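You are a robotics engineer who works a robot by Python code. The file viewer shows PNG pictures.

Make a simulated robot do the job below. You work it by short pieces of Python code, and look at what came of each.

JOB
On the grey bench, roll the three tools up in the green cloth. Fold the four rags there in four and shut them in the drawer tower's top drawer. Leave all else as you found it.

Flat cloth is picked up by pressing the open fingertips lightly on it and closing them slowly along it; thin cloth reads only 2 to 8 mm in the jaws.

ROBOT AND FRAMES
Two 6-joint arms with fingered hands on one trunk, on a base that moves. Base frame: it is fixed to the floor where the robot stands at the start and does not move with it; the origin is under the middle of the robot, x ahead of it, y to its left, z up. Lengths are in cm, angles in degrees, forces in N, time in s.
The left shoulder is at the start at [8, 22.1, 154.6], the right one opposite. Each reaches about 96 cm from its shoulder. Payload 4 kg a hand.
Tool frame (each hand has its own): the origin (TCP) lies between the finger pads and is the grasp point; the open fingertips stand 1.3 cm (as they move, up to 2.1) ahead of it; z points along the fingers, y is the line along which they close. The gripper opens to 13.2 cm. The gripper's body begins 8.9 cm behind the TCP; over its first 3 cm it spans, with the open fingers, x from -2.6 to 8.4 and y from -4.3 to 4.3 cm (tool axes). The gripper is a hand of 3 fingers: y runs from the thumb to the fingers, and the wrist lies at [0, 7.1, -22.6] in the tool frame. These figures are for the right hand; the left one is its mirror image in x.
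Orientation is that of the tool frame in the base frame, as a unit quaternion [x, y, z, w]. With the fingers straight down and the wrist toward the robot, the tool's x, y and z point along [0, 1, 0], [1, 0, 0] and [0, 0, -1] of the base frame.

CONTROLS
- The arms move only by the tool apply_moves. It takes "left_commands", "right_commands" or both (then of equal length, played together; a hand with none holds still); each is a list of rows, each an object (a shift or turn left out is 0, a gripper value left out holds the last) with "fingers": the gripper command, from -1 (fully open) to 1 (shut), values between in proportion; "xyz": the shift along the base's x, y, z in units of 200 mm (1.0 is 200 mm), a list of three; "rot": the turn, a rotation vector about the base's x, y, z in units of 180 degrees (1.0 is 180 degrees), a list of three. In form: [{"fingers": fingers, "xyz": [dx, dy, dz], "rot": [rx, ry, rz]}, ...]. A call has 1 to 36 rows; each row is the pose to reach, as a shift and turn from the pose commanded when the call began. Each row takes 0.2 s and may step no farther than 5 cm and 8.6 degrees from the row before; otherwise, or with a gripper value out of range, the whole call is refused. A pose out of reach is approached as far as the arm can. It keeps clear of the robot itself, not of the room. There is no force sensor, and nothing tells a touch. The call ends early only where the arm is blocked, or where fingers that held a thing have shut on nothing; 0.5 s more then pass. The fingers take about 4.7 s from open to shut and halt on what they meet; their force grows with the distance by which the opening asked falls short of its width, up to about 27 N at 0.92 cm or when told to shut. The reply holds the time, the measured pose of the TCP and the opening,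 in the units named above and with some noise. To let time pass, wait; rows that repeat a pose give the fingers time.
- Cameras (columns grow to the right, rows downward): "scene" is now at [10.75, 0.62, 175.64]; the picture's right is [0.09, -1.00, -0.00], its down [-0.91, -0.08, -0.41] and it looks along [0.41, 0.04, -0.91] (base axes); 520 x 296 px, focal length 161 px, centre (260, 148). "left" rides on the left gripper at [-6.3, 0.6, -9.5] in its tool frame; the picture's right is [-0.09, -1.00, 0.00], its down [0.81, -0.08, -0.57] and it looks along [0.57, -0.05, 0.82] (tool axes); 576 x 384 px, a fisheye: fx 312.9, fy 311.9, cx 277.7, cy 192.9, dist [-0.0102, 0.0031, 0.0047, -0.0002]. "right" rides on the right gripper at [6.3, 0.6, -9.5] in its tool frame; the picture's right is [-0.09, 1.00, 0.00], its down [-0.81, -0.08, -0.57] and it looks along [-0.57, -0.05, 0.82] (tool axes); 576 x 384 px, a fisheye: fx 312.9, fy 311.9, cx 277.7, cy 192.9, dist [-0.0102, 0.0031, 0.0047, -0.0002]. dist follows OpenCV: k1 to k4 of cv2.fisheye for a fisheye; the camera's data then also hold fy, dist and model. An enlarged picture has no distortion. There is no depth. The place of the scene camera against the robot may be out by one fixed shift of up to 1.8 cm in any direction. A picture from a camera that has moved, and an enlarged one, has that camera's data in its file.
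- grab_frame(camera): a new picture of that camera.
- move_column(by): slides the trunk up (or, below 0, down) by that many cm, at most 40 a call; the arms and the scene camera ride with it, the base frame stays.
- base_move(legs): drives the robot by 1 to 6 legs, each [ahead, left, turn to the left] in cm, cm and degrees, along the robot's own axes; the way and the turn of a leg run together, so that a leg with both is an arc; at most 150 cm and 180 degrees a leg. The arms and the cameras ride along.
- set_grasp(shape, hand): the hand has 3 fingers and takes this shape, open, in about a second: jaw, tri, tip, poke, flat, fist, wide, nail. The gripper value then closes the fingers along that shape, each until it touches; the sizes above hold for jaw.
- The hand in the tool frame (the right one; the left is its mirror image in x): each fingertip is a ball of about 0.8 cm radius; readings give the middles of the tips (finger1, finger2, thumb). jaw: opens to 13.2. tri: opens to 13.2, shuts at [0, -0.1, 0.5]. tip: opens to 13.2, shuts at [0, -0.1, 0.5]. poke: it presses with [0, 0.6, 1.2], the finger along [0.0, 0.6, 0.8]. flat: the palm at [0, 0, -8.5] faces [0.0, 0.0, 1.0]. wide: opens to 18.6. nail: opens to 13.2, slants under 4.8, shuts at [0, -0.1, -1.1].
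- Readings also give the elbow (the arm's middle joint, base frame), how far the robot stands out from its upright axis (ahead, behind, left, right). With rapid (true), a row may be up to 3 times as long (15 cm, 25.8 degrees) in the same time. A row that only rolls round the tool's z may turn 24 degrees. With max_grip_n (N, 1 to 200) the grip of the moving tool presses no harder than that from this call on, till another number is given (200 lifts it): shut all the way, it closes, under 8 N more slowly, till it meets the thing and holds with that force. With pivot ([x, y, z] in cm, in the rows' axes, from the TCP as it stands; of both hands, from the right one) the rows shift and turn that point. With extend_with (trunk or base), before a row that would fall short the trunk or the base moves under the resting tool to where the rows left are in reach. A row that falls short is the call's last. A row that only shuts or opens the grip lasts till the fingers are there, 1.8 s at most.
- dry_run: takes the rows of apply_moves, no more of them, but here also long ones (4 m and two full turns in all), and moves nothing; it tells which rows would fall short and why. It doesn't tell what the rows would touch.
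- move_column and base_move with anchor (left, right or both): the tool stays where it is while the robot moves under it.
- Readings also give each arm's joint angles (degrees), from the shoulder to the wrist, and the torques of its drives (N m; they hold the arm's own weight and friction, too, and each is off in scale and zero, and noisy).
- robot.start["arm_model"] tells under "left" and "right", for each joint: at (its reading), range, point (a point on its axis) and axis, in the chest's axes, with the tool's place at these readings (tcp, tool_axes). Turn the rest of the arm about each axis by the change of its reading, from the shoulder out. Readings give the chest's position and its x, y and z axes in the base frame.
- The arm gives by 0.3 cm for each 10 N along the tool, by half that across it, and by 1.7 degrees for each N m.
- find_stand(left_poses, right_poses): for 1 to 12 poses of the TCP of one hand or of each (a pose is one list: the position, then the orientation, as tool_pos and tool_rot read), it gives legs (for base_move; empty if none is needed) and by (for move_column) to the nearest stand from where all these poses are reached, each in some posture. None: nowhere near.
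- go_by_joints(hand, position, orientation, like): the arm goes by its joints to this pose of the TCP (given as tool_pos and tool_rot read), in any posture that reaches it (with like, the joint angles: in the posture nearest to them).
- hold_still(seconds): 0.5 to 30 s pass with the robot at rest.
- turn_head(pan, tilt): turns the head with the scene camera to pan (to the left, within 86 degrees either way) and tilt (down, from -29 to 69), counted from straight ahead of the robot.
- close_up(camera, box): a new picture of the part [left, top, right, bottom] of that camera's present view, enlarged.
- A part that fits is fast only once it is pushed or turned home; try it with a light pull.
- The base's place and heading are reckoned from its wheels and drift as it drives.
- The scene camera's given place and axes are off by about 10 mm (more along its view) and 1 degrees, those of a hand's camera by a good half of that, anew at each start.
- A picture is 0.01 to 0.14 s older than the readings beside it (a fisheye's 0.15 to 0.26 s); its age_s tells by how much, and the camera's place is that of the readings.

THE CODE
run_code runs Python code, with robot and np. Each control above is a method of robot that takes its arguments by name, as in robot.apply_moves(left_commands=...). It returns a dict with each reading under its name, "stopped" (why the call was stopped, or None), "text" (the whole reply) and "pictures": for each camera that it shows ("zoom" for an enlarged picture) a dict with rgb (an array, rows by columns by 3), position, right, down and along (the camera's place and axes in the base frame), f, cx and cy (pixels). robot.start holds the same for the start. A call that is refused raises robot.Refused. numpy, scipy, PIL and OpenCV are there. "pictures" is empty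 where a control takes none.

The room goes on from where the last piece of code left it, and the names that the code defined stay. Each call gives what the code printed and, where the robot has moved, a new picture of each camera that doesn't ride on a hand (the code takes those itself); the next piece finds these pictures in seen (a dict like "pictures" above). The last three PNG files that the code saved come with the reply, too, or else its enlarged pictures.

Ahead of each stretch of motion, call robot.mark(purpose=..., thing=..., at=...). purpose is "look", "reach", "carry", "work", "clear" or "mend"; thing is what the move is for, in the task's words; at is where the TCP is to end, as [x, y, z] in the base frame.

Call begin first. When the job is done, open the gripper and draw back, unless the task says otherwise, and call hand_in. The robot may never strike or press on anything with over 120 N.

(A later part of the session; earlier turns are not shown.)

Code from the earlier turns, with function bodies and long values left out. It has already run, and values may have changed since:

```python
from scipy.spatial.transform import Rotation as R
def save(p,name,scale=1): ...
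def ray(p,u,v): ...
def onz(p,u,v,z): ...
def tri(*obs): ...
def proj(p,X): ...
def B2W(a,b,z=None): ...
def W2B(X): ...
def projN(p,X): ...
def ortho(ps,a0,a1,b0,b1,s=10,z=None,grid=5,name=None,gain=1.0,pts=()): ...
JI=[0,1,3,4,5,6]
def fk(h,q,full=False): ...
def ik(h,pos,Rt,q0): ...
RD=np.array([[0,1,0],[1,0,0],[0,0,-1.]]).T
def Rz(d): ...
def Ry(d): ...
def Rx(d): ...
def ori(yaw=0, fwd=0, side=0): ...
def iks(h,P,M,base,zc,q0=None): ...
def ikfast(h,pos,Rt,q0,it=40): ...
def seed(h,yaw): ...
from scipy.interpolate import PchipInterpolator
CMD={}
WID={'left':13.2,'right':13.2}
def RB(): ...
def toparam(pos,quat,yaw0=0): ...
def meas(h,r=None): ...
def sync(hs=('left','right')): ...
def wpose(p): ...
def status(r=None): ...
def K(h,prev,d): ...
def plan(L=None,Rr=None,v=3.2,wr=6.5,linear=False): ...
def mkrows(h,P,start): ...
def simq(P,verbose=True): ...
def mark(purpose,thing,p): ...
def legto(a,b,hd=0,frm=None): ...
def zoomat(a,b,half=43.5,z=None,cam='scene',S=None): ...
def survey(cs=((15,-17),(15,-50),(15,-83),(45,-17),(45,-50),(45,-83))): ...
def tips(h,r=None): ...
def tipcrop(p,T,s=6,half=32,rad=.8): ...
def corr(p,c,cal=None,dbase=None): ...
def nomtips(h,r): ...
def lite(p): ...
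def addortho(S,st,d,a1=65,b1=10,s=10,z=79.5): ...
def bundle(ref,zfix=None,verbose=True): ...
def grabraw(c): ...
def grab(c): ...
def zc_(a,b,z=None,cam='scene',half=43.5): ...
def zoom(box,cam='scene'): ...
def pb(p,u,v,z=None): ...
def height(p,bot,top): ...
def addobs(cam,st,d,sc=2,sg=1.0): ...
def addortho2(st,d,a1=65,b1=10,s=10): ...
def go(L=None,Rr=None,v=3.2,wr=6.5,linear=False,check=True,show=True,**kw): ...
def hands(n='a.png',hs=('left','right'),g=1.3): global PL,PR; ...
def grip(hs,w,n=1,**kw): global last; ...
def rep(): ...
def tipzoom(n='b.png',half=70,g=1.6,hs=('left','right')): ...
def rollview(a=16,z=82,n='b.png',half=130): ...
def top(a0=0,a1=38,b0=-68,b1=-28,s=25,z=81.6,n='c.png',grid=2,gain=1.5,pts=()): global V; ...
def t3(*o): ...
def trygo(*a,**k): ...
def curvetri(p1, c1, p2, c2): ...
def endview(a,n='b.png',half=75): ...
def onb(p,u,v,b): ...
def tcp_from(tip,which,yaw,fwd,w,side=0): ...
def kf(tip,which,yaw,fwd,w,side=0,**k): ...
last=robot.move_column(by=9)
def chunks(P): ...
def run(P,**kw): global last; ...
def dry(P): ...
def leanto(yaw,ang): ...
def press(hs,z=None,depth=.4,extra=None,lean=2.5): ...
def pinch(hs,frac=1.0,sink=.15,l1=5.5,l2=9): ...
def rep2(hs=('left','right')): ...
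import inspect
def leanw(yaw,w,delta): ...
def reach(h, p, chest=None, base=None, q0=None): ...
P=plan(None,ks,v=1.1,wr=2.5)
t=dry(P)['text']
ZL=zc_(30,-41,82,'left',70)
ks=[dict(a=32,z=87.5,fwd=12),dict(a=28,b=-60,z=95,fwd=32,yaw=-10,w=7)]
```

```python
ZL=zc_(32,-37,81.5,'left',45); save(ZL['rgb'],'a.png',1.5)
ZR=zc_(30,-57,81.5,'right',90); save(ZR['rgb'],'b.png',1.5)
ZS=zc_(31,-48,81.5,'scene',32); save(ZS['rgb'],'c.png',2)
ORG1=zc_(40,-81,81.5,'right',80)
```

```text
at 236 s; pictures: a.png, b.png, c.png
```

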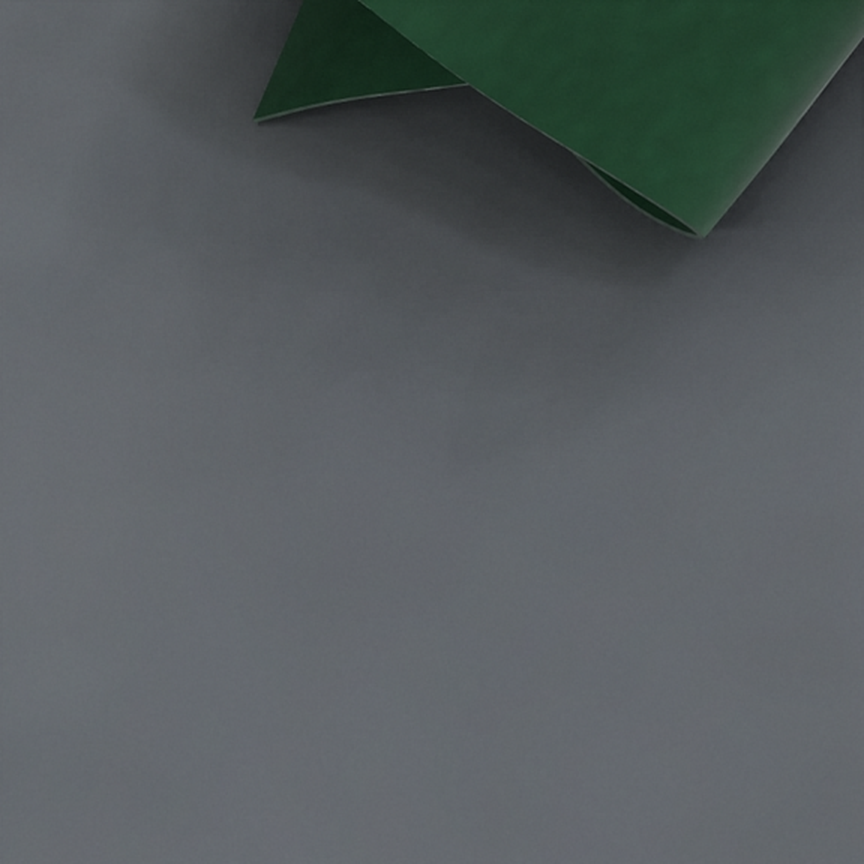

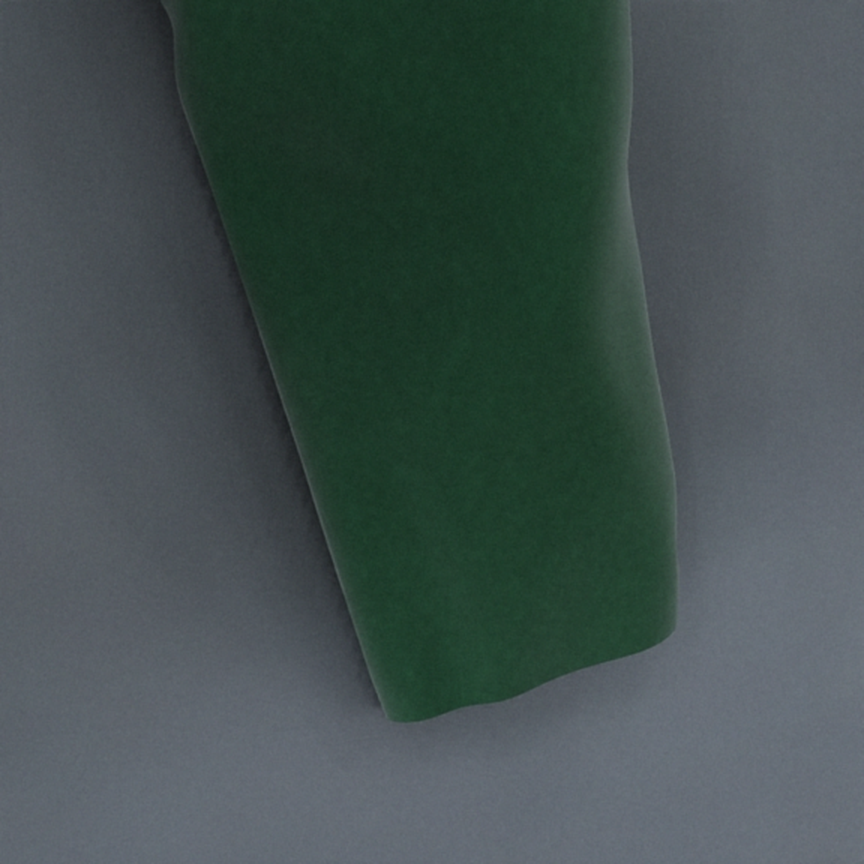

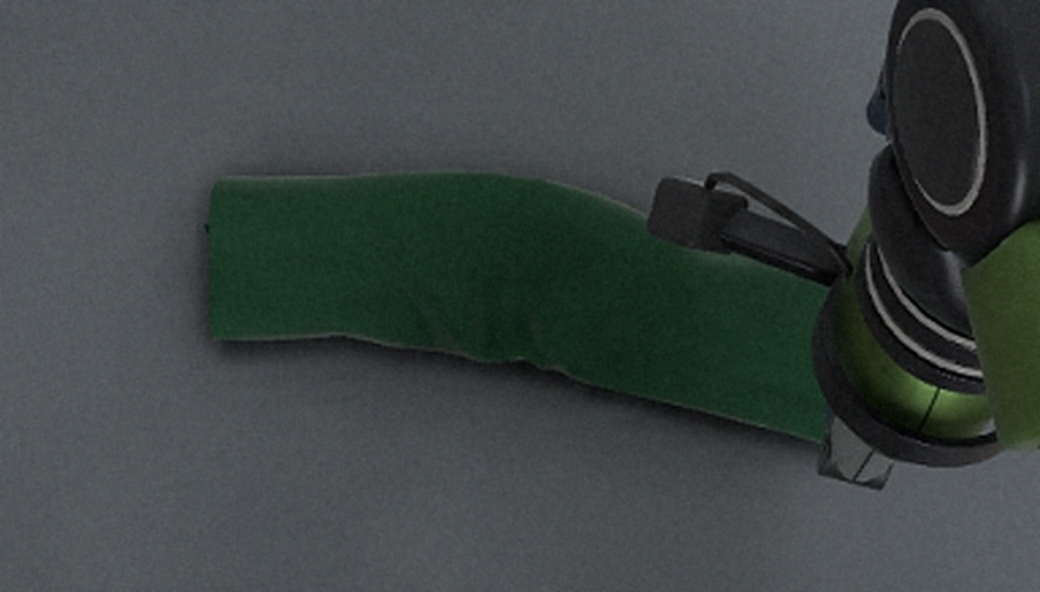

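```python
def curbase(): return W2B(np.r_[last['robot x, y, heading'][:2],0])[:2]
def reach(h,p,chest=None,base=None,q0=None,full=False):
    c=np.array(last['chest position'],float);A=np.array(last['chest axes']).T
    if chest is not None: c[2]=chest
    if base is not None:
        cur=curbase();c[:2]+=(B2W(base[0],base[1],0)-B2W(cur[0],cur[1],0))[:2]
    x,M=wpose(np.array(p,float));q,e=ikfast(h,A.T@(x-c),A.T@M,seed(h,p[3]) if q0 is None else q0,it=80)
    return (e,q) if full else (round(e,1),q[JI].round().astype(int).tolist())
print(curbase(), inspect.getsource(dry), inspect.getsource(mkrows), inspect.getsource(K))
for A0 in (-28,-34):
  for ch in (152,146):
    print('base',A0,'chest',ch)
    for p in [(2,-10,78,0,65,0),(-.5,-10,80.5,0,62,0),(10,-10,93,0,35,0),(21,-10,82,0,10,0),(21,-10,82,0,0,0),(5,-10,108,0,55,0),(-12,-10,84,0,62,0),(-12,0,84,0,62,0)]:
        print('  ',p,reach('right',p,ch,(A0,0)))
```

```text
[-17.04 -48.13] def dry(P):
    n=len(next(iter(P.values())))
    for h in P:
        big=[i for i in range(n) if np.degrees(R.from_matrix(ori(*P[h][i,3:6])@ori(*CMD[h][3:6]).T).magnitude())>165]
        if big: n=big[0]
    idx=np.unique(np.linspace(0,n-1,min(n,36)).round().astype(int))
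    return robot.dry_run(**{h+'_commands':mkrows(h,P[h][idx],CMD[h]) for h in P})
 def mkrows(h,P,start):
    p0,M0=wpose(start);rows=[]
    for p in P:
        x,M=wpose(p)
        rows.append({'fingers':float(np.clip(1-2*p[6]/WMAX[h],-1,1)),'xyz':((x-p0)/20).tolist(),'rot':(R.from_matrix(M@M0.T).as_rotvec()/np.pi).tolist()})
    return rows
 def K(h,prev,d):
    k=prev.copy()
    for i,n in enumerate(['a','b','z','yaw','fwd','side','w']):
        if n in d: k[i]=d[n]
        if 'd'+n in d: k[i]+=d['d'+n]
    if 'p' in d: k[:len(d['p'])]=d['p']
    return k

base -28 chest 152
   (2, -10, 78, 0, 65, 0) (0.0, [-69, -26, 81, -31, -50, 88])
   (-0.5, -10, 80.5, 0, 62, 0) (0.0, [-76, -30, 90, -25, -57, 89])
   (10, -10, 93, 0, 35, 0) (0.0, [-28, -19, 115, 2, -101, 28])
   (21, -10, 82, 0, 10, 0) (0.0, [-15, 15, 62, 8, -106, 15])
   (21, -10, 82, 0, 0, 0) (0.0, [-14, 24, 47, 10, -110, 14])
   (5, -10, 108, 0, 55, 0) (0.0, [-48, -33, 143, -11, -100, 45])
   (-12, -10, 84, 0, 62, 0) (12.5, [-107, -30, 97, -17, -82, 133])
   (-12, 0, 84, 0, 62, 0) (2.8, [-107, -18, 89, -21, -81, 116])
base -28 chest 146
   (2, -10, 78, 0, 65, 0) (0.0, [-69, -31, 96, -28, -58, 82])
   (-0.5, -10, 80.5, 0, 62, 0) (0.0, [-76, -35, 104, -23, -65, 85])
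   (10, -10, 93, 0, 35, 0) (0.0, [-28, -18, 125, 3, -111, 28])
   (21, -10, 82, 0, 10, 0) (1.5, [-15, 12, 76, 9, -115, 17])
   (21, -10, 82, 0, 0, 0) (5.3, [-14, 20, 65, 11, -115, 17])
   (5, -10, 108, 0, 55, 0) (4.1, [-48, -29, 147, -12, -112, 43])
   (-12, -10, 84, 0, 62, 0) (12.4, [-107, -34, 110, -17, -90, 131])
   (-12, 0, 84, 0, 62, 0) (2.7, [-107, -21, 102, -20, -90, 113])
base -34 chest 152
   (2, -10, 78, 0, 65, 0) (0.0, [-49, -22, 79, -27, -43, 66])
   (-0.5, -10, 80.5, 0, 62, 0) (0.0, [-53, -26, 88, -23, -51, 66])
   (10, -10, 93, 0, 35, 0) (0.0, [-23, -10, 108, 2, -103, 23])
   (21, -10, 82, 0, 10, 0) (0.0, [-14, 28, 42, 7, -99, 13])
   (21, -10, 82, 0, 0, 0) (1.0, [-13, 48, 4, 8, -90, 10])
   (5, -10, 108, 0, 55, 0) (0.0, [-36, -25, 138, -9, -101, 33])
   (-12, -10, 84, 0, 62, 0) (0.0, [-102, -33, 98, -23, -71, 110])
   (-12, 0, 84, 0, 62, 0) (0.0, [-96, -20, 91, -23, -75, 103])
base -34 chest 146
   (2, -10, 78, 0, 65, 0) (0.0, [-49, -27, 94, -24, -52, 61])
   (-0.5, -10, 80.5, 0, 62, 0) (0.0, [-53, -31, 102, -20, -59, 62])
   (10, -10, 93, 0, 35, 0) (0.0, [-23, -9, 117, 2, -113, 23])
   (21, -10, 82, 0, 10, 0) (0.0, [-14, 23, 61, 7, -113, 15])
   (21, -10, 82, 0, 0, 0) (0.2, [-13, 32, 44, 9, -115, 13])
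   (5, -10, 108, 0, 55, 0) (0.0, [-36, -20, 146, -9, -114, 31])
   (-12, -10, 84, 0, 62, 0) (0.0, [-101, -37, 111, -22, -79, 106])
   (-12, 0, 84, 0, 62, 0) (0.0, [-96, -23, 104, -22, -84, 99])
at 236 s; pictures: none, as the robot has not moved
```

```python
def Rof(psi,th,phi): return Rz(psi)@Ry(-th)@Rx(phi)@RD
def eul(M,hint=0):
    e=R.from_matrix(M@RD.T).as_euler('ZYX',degrees=True);psi=e[0]+360*np.round((hint-e[0])/360)
    return psi,-e[1],e[2]
def par(M,hint):
    e=R.from_matrix(M@RD.T).as_euler('XYZ',degrees=True)
    return e[2]+360*np.round((hint-e[2])/360),-e[1],e[0]
def refoff(ref,w): return {'C':np.zeros(3),'F':np.array([0,w/2+.8,.5]),'T':np.array([0,-(w/2+.9),.4]),'P':np.array([0,0,.45])}[ref]
def state(h,ref):
    M=ori(*CMD[h][3:6]);return np.r_[CMD[h][:3]+M@refoff(ref,WID[h]),eul(M,CMD[h][3]),WID[h]]
def torow(s,ref):
    M=Rof(*s[3:6]);return np.r_[s[:3]-M@refoff(ref,s[6]),par(M,s[3]),s[6]]
NM=['a','b','z','psi','th','phi','w']
def upd(prev,d,names=NM):
    k=prev.copy()
    for i,n in enumerate(names):
        if n in d: k[i]=d[n]
        if 'd'+n in d: k[i]+=d['d'+n]
    return k
def timed(keys,opts,conv,v,wr,linear,ws=.6):
    # keys: dict name->array of states; conv(states at one time)->{h:row}
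    ns=[max(1,o.get('n',1)) for o in opts]
    for _ in range(400):
        T=np.r_[0,np.cumsum(ns)];tt=np.arange(T[-1]+1)
        S={g:(np.array([np.interp(tt,T,k[:,j]) for j in range(k.shape[1])]).T if (linear or len(T)<3) else PchipInterpolator(T,k)(tt)) for g,k in keys.items()}
        rows=[conv({g:S[g][j] for g in S}) for j in tt];P={h:np.array([r[h] for r in rows]) for h in rows[0]};bad=set()
        for h in P:
            dp=np.linalg.norm(np.diff(P[h][:,:3],axis=0),axis=1);dw=np.abs(np.diff(P[h][:,6]))
            Ms=R.from_matrix([ori(*p[3:6]) for p in P[h]]);da=np.degrees((Ms[1:]*Ms[:-1].inv()).magnitude())
            for i,o in enumerate(opts):
                s=slice(T[i],T[i+1])
                if dp[s].mean()>o.get('v',v)+1e-6 or da[s].mean()>wr+1e-6 or dw[s].mean()>ws+1e-6 or dp[s].max()>4.8 or da[s].max()>8.3: bad.add(i)
        if not bad: break
        for i in bad: ns[i]+=1
    return {h:P[h][1:] for h in P}
def hplan(L=None,Rr=None,ref='C',v=3.2,wr=6.5,linear=False,start=None,ws=.6):
    keys={};opts=None
    for h,lst in (('left',L),('right',Rr)):
        if lst is None: continue
        k=[state(h,ref) if start is None else np.array(start[h],float)]
        for d in lst: k.append(upd(k[-1],d))
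        keys[h]=np.array(k);opts=[dict(d) for d in lst] if opts is None else [{**d,**o} for o,d in zip(opts,lst)]
    return timed(keys,opts,lambda S:{h:torow(S[h],ref) for h in S},v,wr,linear,ws)
PN=['a','b','z','psi','th','phi','w','d','rot','tilt']  # rot: line of hands minus psi; tilt: left minus right height
def pstate(ref):
    l,r=state('left',ref),state('right',ref);c=(l+r)/2;e=l[:2]-r[:2];ang=np.degrees(np.arctan2(-e[0],e[1]))
    return np.r_[c[:5],(r[5]-l[5])/2,c[6],np.linalg.norm(e),(ang-c[3]+180)%360-180,l[2]-r[2]]
def pconv(s,ref):
    an=np.radians(s[3]+s[8]);e=np.array([-np.sin(an),np.cos(an),s[9]/s[7]])*s[7]/2
    return {'left':torow(np.r_[s[:3]+e,s[3],s[4],-s[5],s[6]],ref),'right':torow(np.r_[s[:3]-e,s[3],s[4],s[5],s[6]],ref)}
def pplan(ks,ref='P',v=3.2,wr=6.5,linear=False,start=None,ws=.6):
    k=[pstate(ref) if start is None else np.array(start,float)]
    for d in ks: k.append(upd(k[-1],d,PN))
    return timed({'p':np.array(k)},ks,lambda S:pconv(S['p'],ref),v,wr,linear,ws)
def offline(P,chest,base,q0=None):
    out={}
    for h in P:
        q=None if q0 is None else q0[h];qs=[];es=[]
        for p in P[h]:
            e,q=reach(h,p[:6],chest,base,q0=q,full=True);qs.append(q[JI]);es.append(e)
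        qs=np.array(qs);out[h]=q;print(' ',h,len(qs),'err %.1f@%d'%(max(es),np.argmax(es)),'min',qs.min(0).round(),'max',qs.max(0).round(),'maxstep',np.abs(np.diff(qs,axis=0)).max().round())
    return out
def ex(P,check=True,show=True,**kw):
    if check:
        t=dry(P)['text']
        if 'fall short' in t: print(t[:900]);simq(P);raise Exception('not reachable')
    ok=run(P,**kw)
    if show: status()
    if not ok: raise Exception('stopped')
print(np.round(state('right','C'),1),CMD['right'],torow(state('right','C'),'C'))
for base,ch in (((-33,-14),150),((-33,-10),152),((-36,-12),148)):
    print(base,ch)
    P=pplan([dict(a=.7,th=62,w=5),dict(w=1.2),dict(a=-.1,z=81.6,w=0)],'F',start=[6.5,-15.1,81,0,45,0,8.5,20,0,0]);q=offline(P,ch,base)
    P=pplan([dict(a=2,z=92,th=55),dict(a=8,z=105,th=50,psi=-30),dict(a=10.3,b=-11,z=105,psi=-90,th=40),dict(b=-24,z=91.5,th=35),dict(b=-13,z=82,th=35)],'P',start=[-.4,-15.1,81,0,62,0,0,20,0,0]);q=offline(P,ch,base,q)
    P=pplan([dict(z=81),dict(a=-13,z=82.5),dict(a=-3,z=91,th=45),dict(a=8,z=82,th=8)],'P',start=[-1,-18,78,0,62,30,0,8.5,0,0]);q=offline(P,ch,base)
```

```text
[ 28.  -60.   95.  -11.7  31.5   6.2   7. ] [ 28. -60.  95. -10.  32.   0.] [ 28. -60.  95. -10.  32.   0.   7.]
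(-33, -14) 150
  left 15 err 0.0@5 min [-61. -28.  88. -24. -62.  46.] max [-43. -23.  95.  -7. -53.  75.] maxstep 8.0
  right 15 err 0.0@0 min [-56. -31.  89. -24. -61.  40.] max [-37. -25.  96.  -6. -50.  70.] maxstep 8.0
  left 31 err 1.2@19 min [ -56.  -31.   62.  -19. -115.  -78.] max [-10.  22. 132.   5. -62.  64.] maxstep 13.0
  right 31 err 4.9@14 min [ -54.  -34.   79.  -18. -115.   42.] max [-37.  11. 134.   4. -59. 143.] maxstep 10.0
  left 16 err 0.0@1 min [-102.  -39.   76.  -29. -106.    4.] max [-15.   3. 119.  32. -35.  95.] maxstep 29.0
  right 16 err 43.4@5 min [-107.  -48.   78.  -32. -112.  -29.] max [ -4.   1. 121.  28. -32. 165.] maxstep 134.0
(-33, -10) 152
  left 15 err 0.0@5 min [-67. -22.  80. -25. -61.  54.] max [-50. -17.  87.  -8. -54.  81.] maxstep 8.0
  right 15 err 0.0@14 min [-44. -33.  86. -23. -55.  28.] max [-26. -26.  93.  -5. -41.  59.] maxstep 8.0
  left 31 err 0.0@19 min [ -63.  -26.   52.  -20. -113.  -73.] max [-15.  26. 127.   4. -63.  71.] maxstep 12.0
  right 31 err 2.6@15 min [ -51.  -36.   80.  -16. -115.   31.] max [-29.   6. 135.   4. -51. 140.] maxstep 10.0
  left 16 err 0.0@3 min [ -99.  -32.   69.  -28. -100.    6.] max [-21.   6. 113.  34. -34.  92.] maxstep 21.0
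  right 16 err 14.1@4 min [   2.  -47.   74.   -3. -111. -154.] max [107.   2. 117.  36. -49. -14.] maxstep 73.0
(-36, -12) 148
  left 15 err 0.0@0 min [-56. -25.  90. -22. -67.  44.] max [-41. -19.  97.  -7. -56.  67.] maxstep 6.0
  right 15 err 0.0@5 min [-41. -32.  94. -19. -64.  29.] max [-27. -24. 100.  -5. -49.  52.] maxstep 6.0
  left 31 err 1.6@15 min [ -52.  -27.   57.  -17. -115.  -76.] max [-12.  28. 130.   5. -66.  58.] maxstep 11.0
  right 31 err 7.0@14 min [ -49.  -33.   82.  -14. -115.   31.] max [-30.  13. 136.   4. -59. 139.] maxstep 10.0
  left 16 err 0.0@15 min [ -86.  -36.   74.  -21. -107.    7.] max [-17.   8. 119.  33. -40.  75.] maxstep 23.0
  right 16 err 0.7@15 min [ -17.  -48.   77.   23. -115.  -40.] max [ -1.   5. 123.  32. -37.  -8.] maxstep 15.0
at 236 s; pictures: none, as the robot has not moved
```

```python
for base,ch in (((-37,-14),150),((-37,-14),153),((-39,-14),150),((-39,-14),147)):
    print(base,ch)
    P=pplan([dict(a=.7,th=62,w=5),dict(w=1.2),dict(a=-.1,z=81.6,w=0)],'F',start=[6.5,-15.1,81,0,45,0,8.5,20,0,0]);q=offline(P,ch,base)
    P=pplan([dict(a=2,z=92,th=62),dict(a=7,z=104.5,th=62,psi=-25),dict(a=10.3,b=-11,z=104.5,psi=-90,th=45),dict(b=-24,z=91.5,th=38),dict(b=-13,z=82,th=35)],'P',start=[-.4,-15.1,81,0,62,0,0,20,0,0]);q=offline(P,ch,base,q)
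    P=pplan([dict(z=81),dict(a=-12.5,z=82.5,th=42),dict(a=-3,z=91,th=35),dict(a=8,z=82,th=14)],'P',start=[-1,-18,78,0,62,30,0,8.5,0,0]);q=offline(P,ch,base)
    print('  drawer',[reach('left',p,ch,base) for p in [(20,36,83,0,70,0),(-3,36,83,0,70,0),(10,36,72,0,15,0),(10,36,72,90,0,0),(10,42,72,90,0,0),(8,30,103,0,55,0)]])
```

```text
(-37, -14) 150
  left 15 err 0.0@5 min [-50. -25.  86. -22. -62.  38.] max [-36. -18.  93.  -6. -50.  62.] maxstep 6.0
  right 15 err 0.0@5 min [-44. -27.  87. -21. -62.  33.] max [-31. -20.  94.  -5. -48.  56.] maxstep 6.0
  left 32 err 0.0@20 min [ -47.  -28.   49.  -19. -111.  -79.] max [ -5.  28. 129.  14. -59.  55.] maxstep 11.0
  right 32 err 4.1@16 min [ -55.  -31.   74.  -22. -115.   41.] max [-35.  16. 130.   4. -56. 139.] maxstep 9.0
  left 15 err 0.0@14 min [ -51.  -34.   73.   13. -102.    1.] max [-15.   6. 116.  30. -38.  22.] maxstep 15.0
  right 15 err 0.0@14 min [ -15.  -40.   76.   23. -108.  -31.] max [ -3.   4. 118.  28. -46.  -8.] maxstep 15.0
  drawer [(0.0, [43, 11, 56, 27, -48, -58]), (0.0, [75, -9, 79, 32, -66, -88]), (1.1, [35, 41, 3, -15, -65, -26]), (4.6, [42, 42, 2, 28, -75, 33]), (7.4, [46, 44, 2, 25, -77, 31]), (0.0, [44, -8, 120, 10, -101, -41])]
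(-37, -14) 153
  left 15 err 0.0@5 min [-50. -23.  78. -23. -57.  39.] max [-36. -16.  86.  -6. -46.  64.] maxstep 7.0
  right 15 err 0.0@5 min [-44. -25.  79. -22. -56.  34.] max [-31. -18.  87.  -6. -43.  59.] maxstep 7.0
  left 32 err 0.0@20 min [ -47.  -28.   38.  -20. -107.  -79.] max [ -5.  30. 124.  14. -54.  57.] maxstep 12.0
  right 32 err 0.9@16 min [ -55.  -29.   67.  -22. -115.   42.] max [-35.  15. 125.   4. -52. 140.] maxstep 10.0
  left 15 err 0.0@14 min [-51. -32.  66.  14. -97.  -2.] max [-15.   8. 110.  29. -34.  20.] maxstep 16.0
  right 15 err 0.0@14 min [ -15.  -38.   68.   23. -103.  -34.] max [ -3.   6. 113.  30. -41. -11.] maxstep 16.0
  drawer [(0.0, [43, 15, 44, 31, -41, -63]), (0.0, [75, -7, 71, 33, -61, -91]), (3.8, [35, 39, 2, -15, -63, -25]), (6.0, [42, 25, 34, 27, -86, 40]), (9.4, [46, 43, 2, 25, -75, 31]), (0.0, [44, -9, 116, 10, -96, -42])]
(-39, -14) 150
  left 15 err 0.0@5 min [-45. -23.  85. -20. -63.  35.] max [-33. -16.  92.  -6. -50.  56.] maxstep 6.0
  right 15 err 0.0@5 min [-40. -25.  86. -19. -62.  30.] max [-28. -18.  93.  -5. -47.  50.] maxstep 5.0
  left 32 err 0.0@20 min [ -43.  -26.   41.  -17. -110.  -79.] max [ -4.  32. 127.  14. -58.  50.] maxstep 11.0
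  right 32 err 3.5@16 min [ -52.  -28.   71.  -22. -115.   37.] max [-33.  18. 128.   4. -56. 137.] maxstep 9.0
  left 15 err 0.0@14 min [ -44.  -32.   69.   15. -102.   -0.] max [-14.   9. 114.  30. -40.  16.] maxstep 16.0
  right 15 err 0.0@14 min [ -12.  -37.   72.   23. -108.  -32.] max [ -3.   7. 116.  28. -47.  -9.] maxstep 15.0
  drawer [(0.0, [41, 14, 52, 27, -46, -56]), (0.0, [72, -8, 79, 32, -64, -84]), (2.6, [34, 42, 2, -14, -65, -25]), (5.9, [40, 39, 10, 29, -77, 36]), (8.3, [45, 45, 2, 25, -77, 32]), (0.0, [42, -6, 118, 10, -101, -39])]
(-39, -14) 147
  left 15 err 0.0@5 min [-45. -25.  92. -19. -68.  35.] max [-33. -18.  99.  -5. -54.  54.] maxstep 5.0
  right 15 err 0.0@5 min [-40. -27.  93. -18. -67.  30.] max [-28. -19. 100.  -5. -52.  48.] maxstep 5.0
  left 32 err 0.0@20 min [ -43.  -27.   52.  -17. -114.  -79.] max [ -4.  31. 131.  14. -63.  49.] maxstep 10.0
  right 32 err 6.7@16 min [ -52.  -29.   77.  -23. -115.   36.] max [-33.  20. 132.   4. -60. 137.] maxstep 9.0
  left 15 err 0.0@14 min [ -44.  -34.   76.   14. -106.    2.] max [-14.   8. 119.  30. -45.  18.] maxstep 14.0
  right 15 err 0.0@14 min [ -12.  -39.   79.   23. -112.  -29.] max [ -3.   6. 122.  26. -51.  -6.] maxstep 14.0
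  drawer [(0.0, [41, 11, 62, 24, -52, -52]), (0.0, [72, -10, 86, 31, -69, -81]), (0.0, [34, 37, 16, -14, -75, -27]), (3.6, [40, 45, 2, 29, -76, 35]), (6.4, [45, 47, 2, 26, -79, 33]), (0.0, [42, -4, 122, 10, -106, -38])]
at 236 s; pictures: none, as the robot has not moved
```

```python
mark('reach','rags',[8,-26,95])
last=robot.base_move(legs=[[-15,14,0],[-5,20,0]]);sync();status()
top(-8,64,-66,12,s=12,z=80.1,n='a.png',grid=5)
hands('b.png')
```

```text
left at [ 6.38 11.14 97.07 30.06 35.89 -0.32] cmd [ 6.38 11.14 97.07 30.06 35.89 -0.32] w 4.86 q [14, -16, 119, 19, -107, 15]
right at [  8.39 -25.88  95.04 -10.14  31.83  -0.17] cmd [  8.39 -25.88  95.04 -10.14  31.83  -0.17] w 6.91 q [-16, -9, 111, 9, -108, 27]
t 239.2 base [-36.46 -14.41] -0.1 chest z 152.05 stopped None
at 239 s; pictures: scene, a.png, b.png
```

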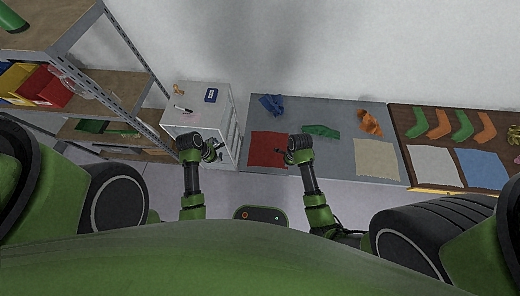

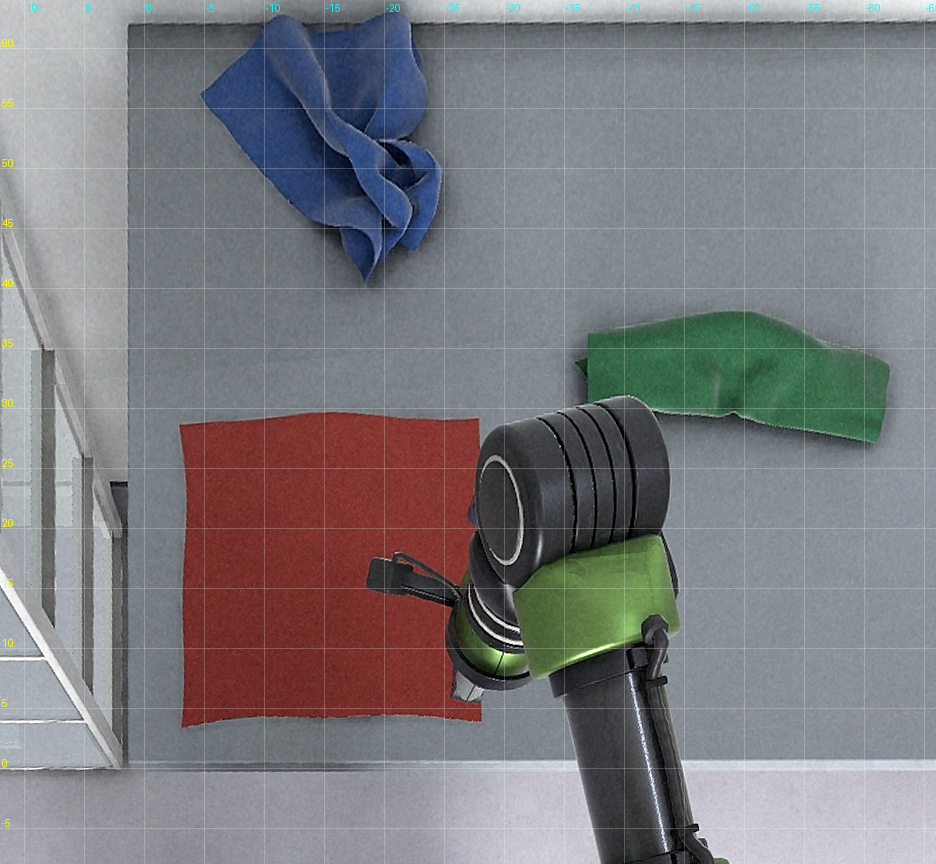

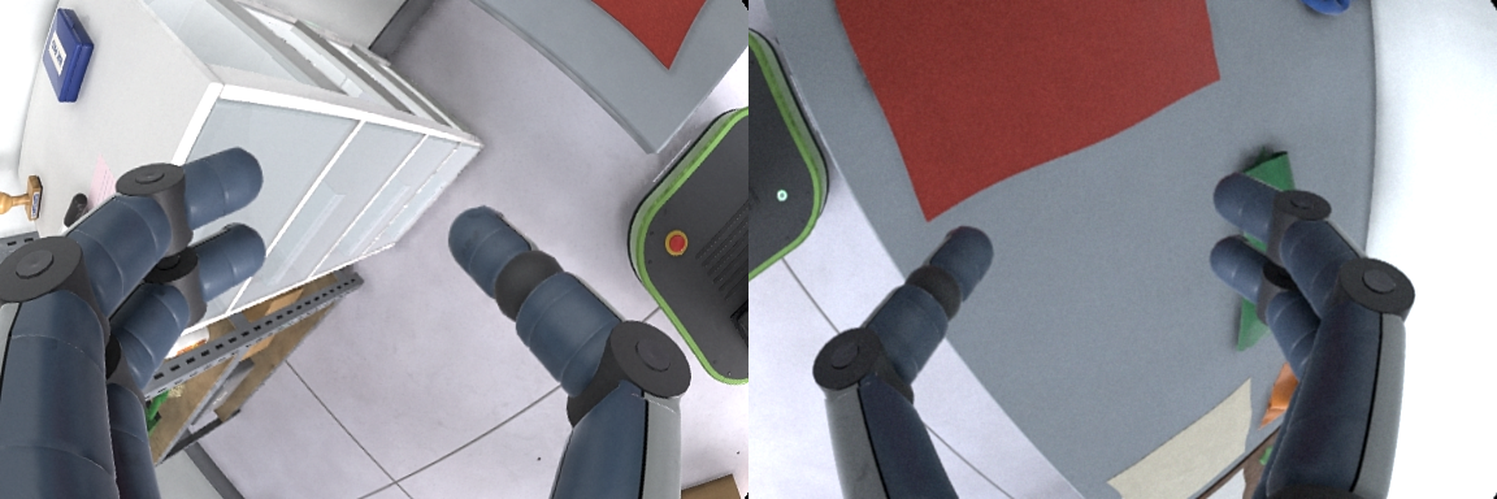

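```python
top(-4,14,-32,4,s=30,z=80.1,n='a.png',grid=1)
TW1=zc_(21.7,30,78,'left',110); save(TW1['rgb'],'b.png',1.7)
ZL=zc_(1,-1,80.1,'left',55); ZR=zc_(2,-26,80.1,'right',70)
im=np.hstack([ZL['rgb'],ZR['rgb']]);save(im,'c.png',1.2)
```

```text
at 239 s; pictures: a.png, b.png, c.png
```

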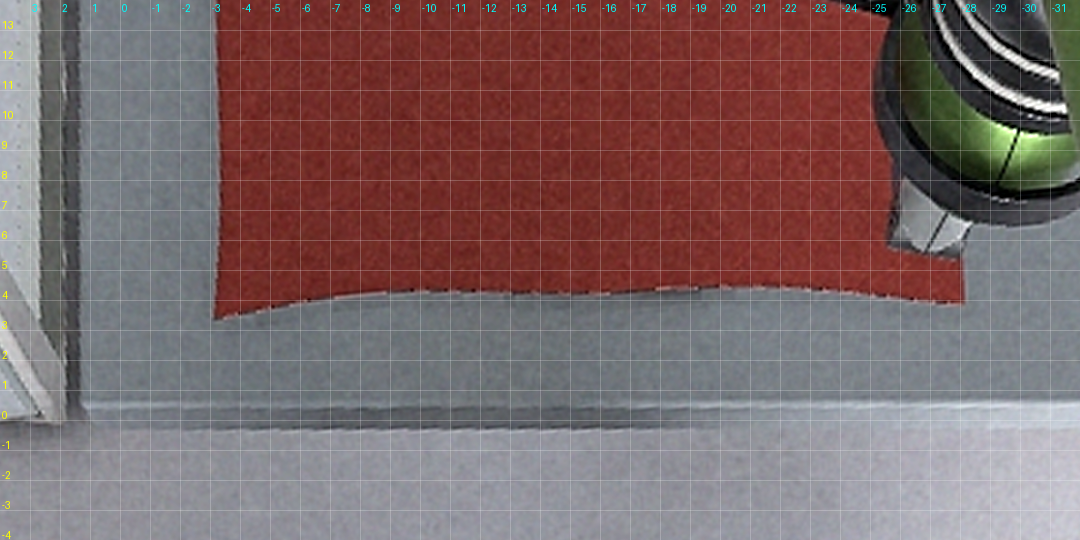

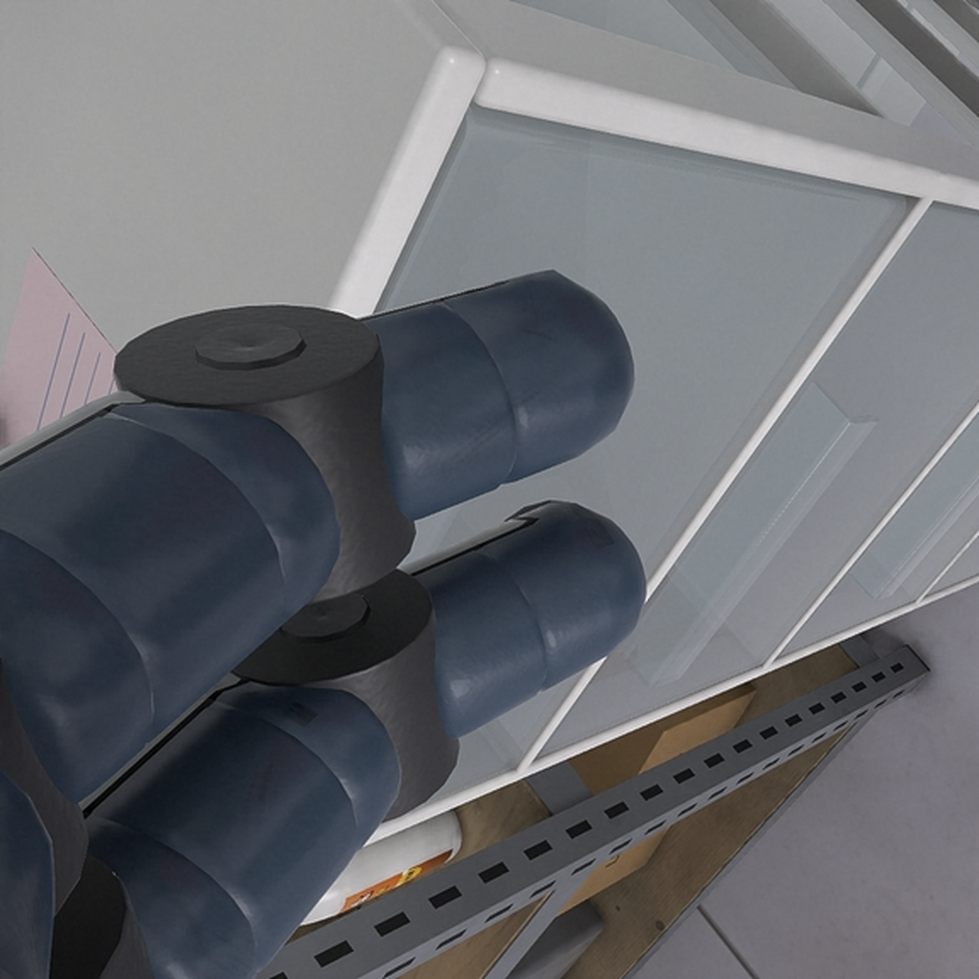

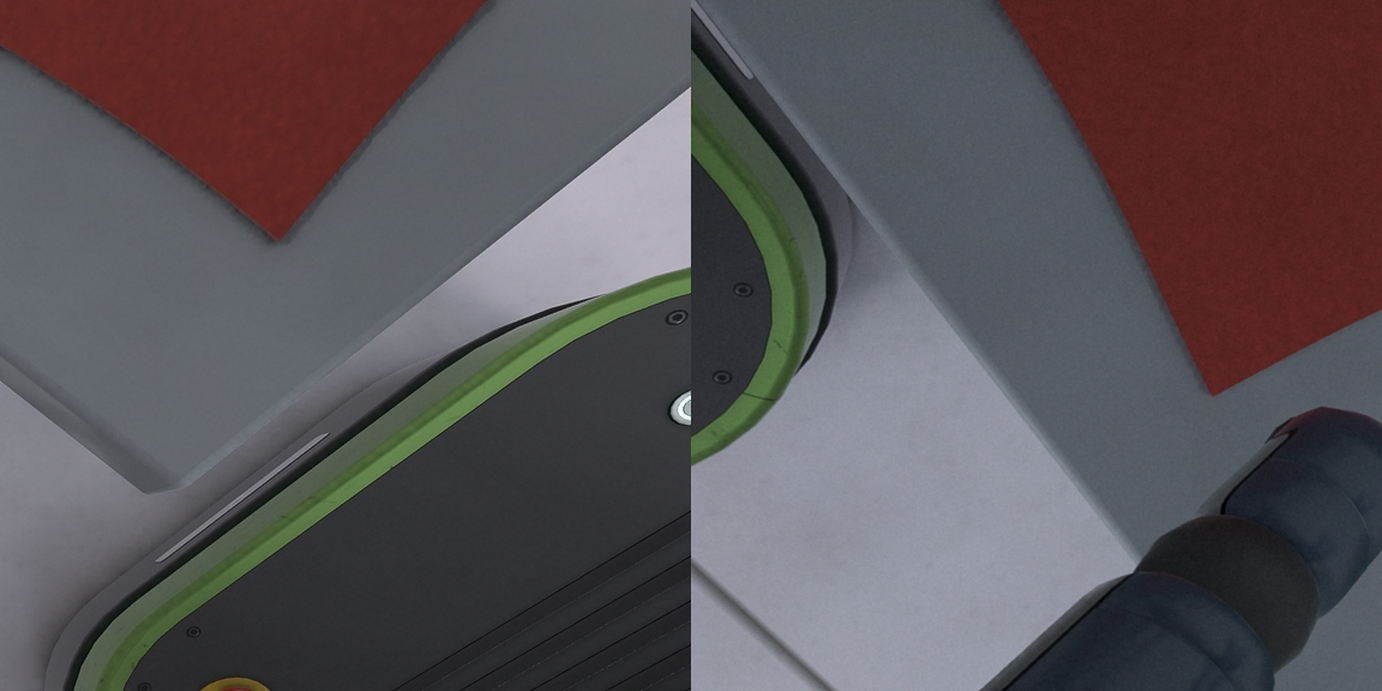

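```python
print('L corner',pb(ZL,279/1.2,240/1.2,80.25),'edge',[pb(ZL,u/1.2,v/1.2,79.9).round(2) for u,v in [(690,88),(450,277),(250,437)]])
print('R corner',pb(ZR,1213/1.2-576,395/1.2,80.25),'edge',[pb(ZR,u/1.2-576,v/1.2,79.9).round(2) for u,v in [(850,200),(1000,388),(1130,557)]])
print(W2B(ZL['position']),W2B(ZR['position']))
ZR2=zc_(29,-28,80.1,'right',70);save(ZR2['rgb'],'a.png',1.3)
```

```text
L corner [ 3.26 -3.07 80.25] edge [array([ 0.33, -8.01, 79.9 ]), array([ 0.36, -4.19, 79.9 ]), array([ 0.34, -0.19, 79.9 ])]
R corner [  3.64 -27.65  80.25] edge [array([  0.22, -21.59,  79.9 ]), array([  0.28, -25.71,  79.9 ]), array([  0.26, -30.31,  79.9 ])]
[  3.87   6.49 105.95] [  4.71 -18.99 104.55]
at 239 s; pictures: a.png
```

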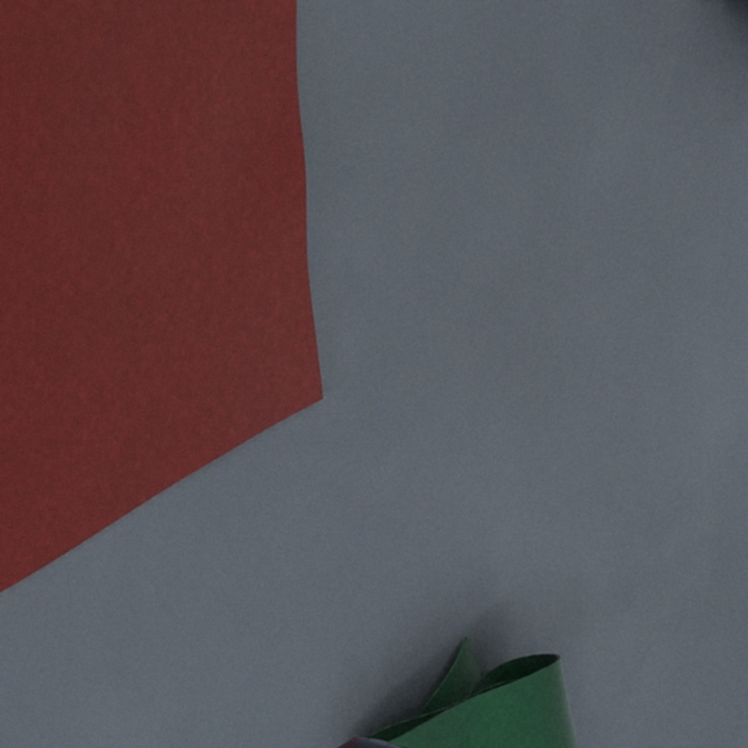

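```python
AE=0.3
def frep(hs=('left','right'),ref='F'):
    for h in hs:
        m=meas(h);T=np.array([W2B(t) for t in tips(h)])
        print(' ',h,'d',(m-CMD[h]).round(2),'w',last[h+'_grip_width'],'F',T[:2].mean(0).round(2),'dz12 %.2f'%(T[0,2]-T[1,2]),'T',T[2].round(2),'tool',np.round(last[h+'_fingertips'],2)[:,1:].tolist())
mark('reach','rags',[2.5,-15.4,77.3])
L=[dict(a=7.0,b=-4.0,z=94.5,psi=3,th=44,phi=0,w=9.6),dict(a=6.9,b=-5.3,z=87,psi=0,th=45,w=10),dict(z=82.2),dict(z=80.88,v=.6)]
Rr=[dict(a=7.3,b=-25.6,z=93.5,psi=0,th=44,phi=0,w=9.6),dict(a=7.1,b=-25.6,z=87,th=45,w=10),dict(z=82.2),dict(z=80.88)]
P=hplan(L,Rr,'F');ex(P);frep()
hands('b.png')
```

```text
left at [ 2.43 -5.47 77.24  0.04 45.13  0.28] cmd [ 2.45 -5.3  77.13  0.   45.   -0.  ] w 10.11 q [-34, -15, 82, -4, -63, 35]
right at [  2.61 -25.77  77.18  -0.25  45.12  -0.02] cmd [  2.65 -25.6   77.13   0.    45.    -0.  ] w 10.04 q [-27, -17, 84, -2, -62, 28]
t 242.9 base [-36.46 -14.43] -0.1 chest z 152.05 stopped None
  left d [-0.02 -0.17  0.11  0.04  0.13  0.28] w 10.11 F [ 6.91 -5.44 81.  ] dz12 -0.02 T [-1.36 -5.52 72.73] tool [[5.8, 0.51], [5.85, 0.54], [-5.87, 0.5]]
  right d [-0.03 -0.17  0.05 -0.25  0.12 -0.02] w 10.04 F [  7.07 -25.81  80.94] dz12 0.02 T [ -1.29 -25.66  72.75] tool [[5.77, 0.46], [5.85, 0.56], [-5.89, 0.36]]
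at 243 s; pictures: scene, b.png
```

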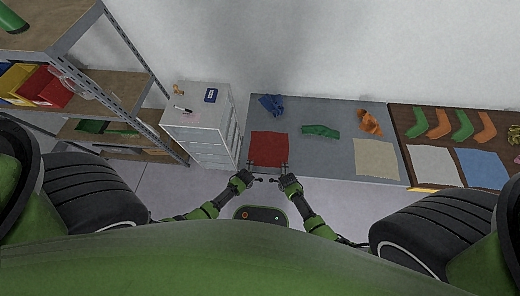

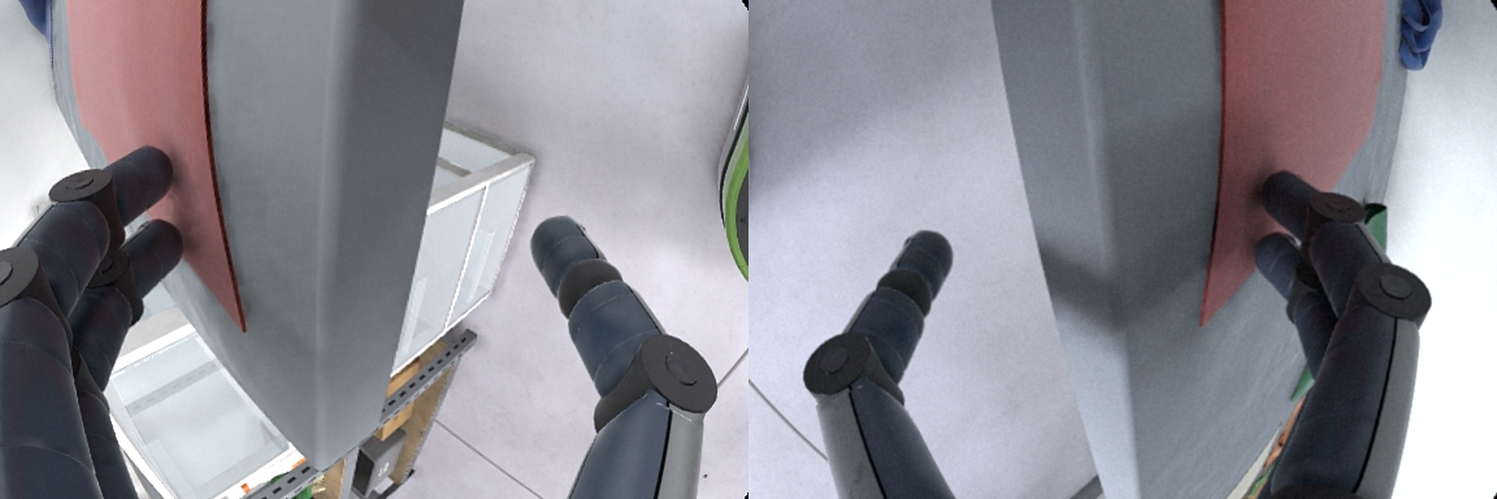

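```python
ZR=zc_(32,-38,81.5,'right',35);save(ZR['rgb'],'a.png',1.5)
Z1=zc_(7,-5.4,80.3,'left',50);Z2=zc_(7,-25.7,80.3,'right',50);save(np.hstack([Z1['rgb'],Z2['rgb']]),'b.png',1.2)
```

```text
at 243 s; pictures: a.png, b.png
```

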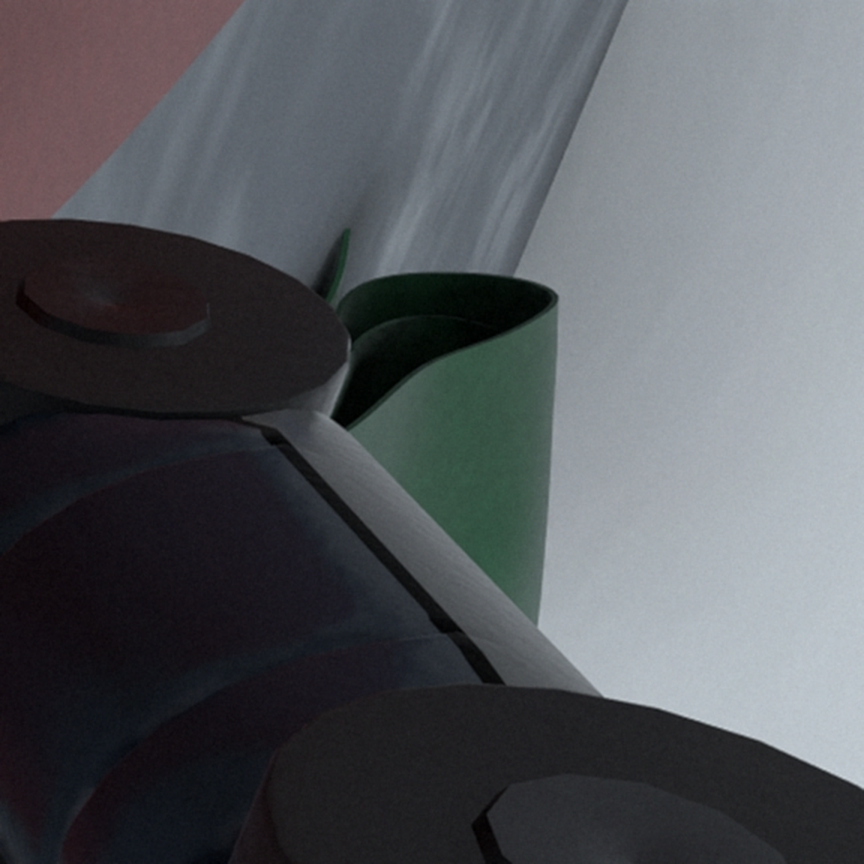

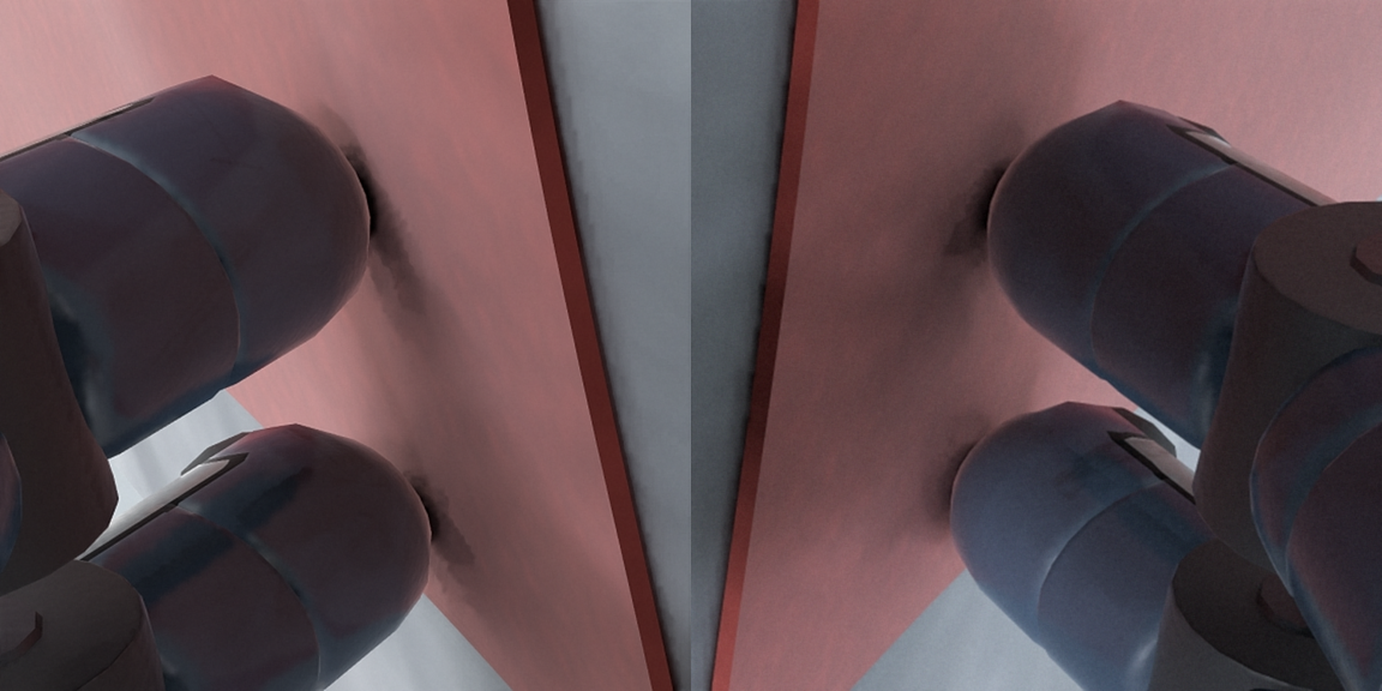

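```python
mark('reach','rags',[-1,-15.4,78])
L=[dict(z=80.72,n=1),dict(a=1.0,th=60,w=5.2,v=1.0)]
Rr=[dict(z=80.66,n=1),dict(a=1.0,th=60,w=5.2)]
P=hplan(L,Rr,'F',wr=2.5);ex(P,show=False);frep()
hands('b.png')
top(-6,30,-32,4,s=24,z=80.1,n='a.png',grid=2)
```

```text
left d [-0.03 -0.19  0.17  0.55  0.18  0.47] w 4.84 F [ 0.94 -5.46 80.9 ] dz12 -0.04 T [-2.35 -5.48 75.56] tool [[3.37, 0.49], [3.41, 0.47], [-2.88, 0.28]]
  right d [-0.06 -0.18  0.07  0.48  0.07  0.72] w 5.21 F [  1.05 -25.77  80.91] dz12 0.04 T [ -2.63 -25.84  75.11] tool [[3.63, 0.52], [3.58, 0.49], [-3.26, 0.21]]
at 246 s; pictures: scene, b.png, a.png
```

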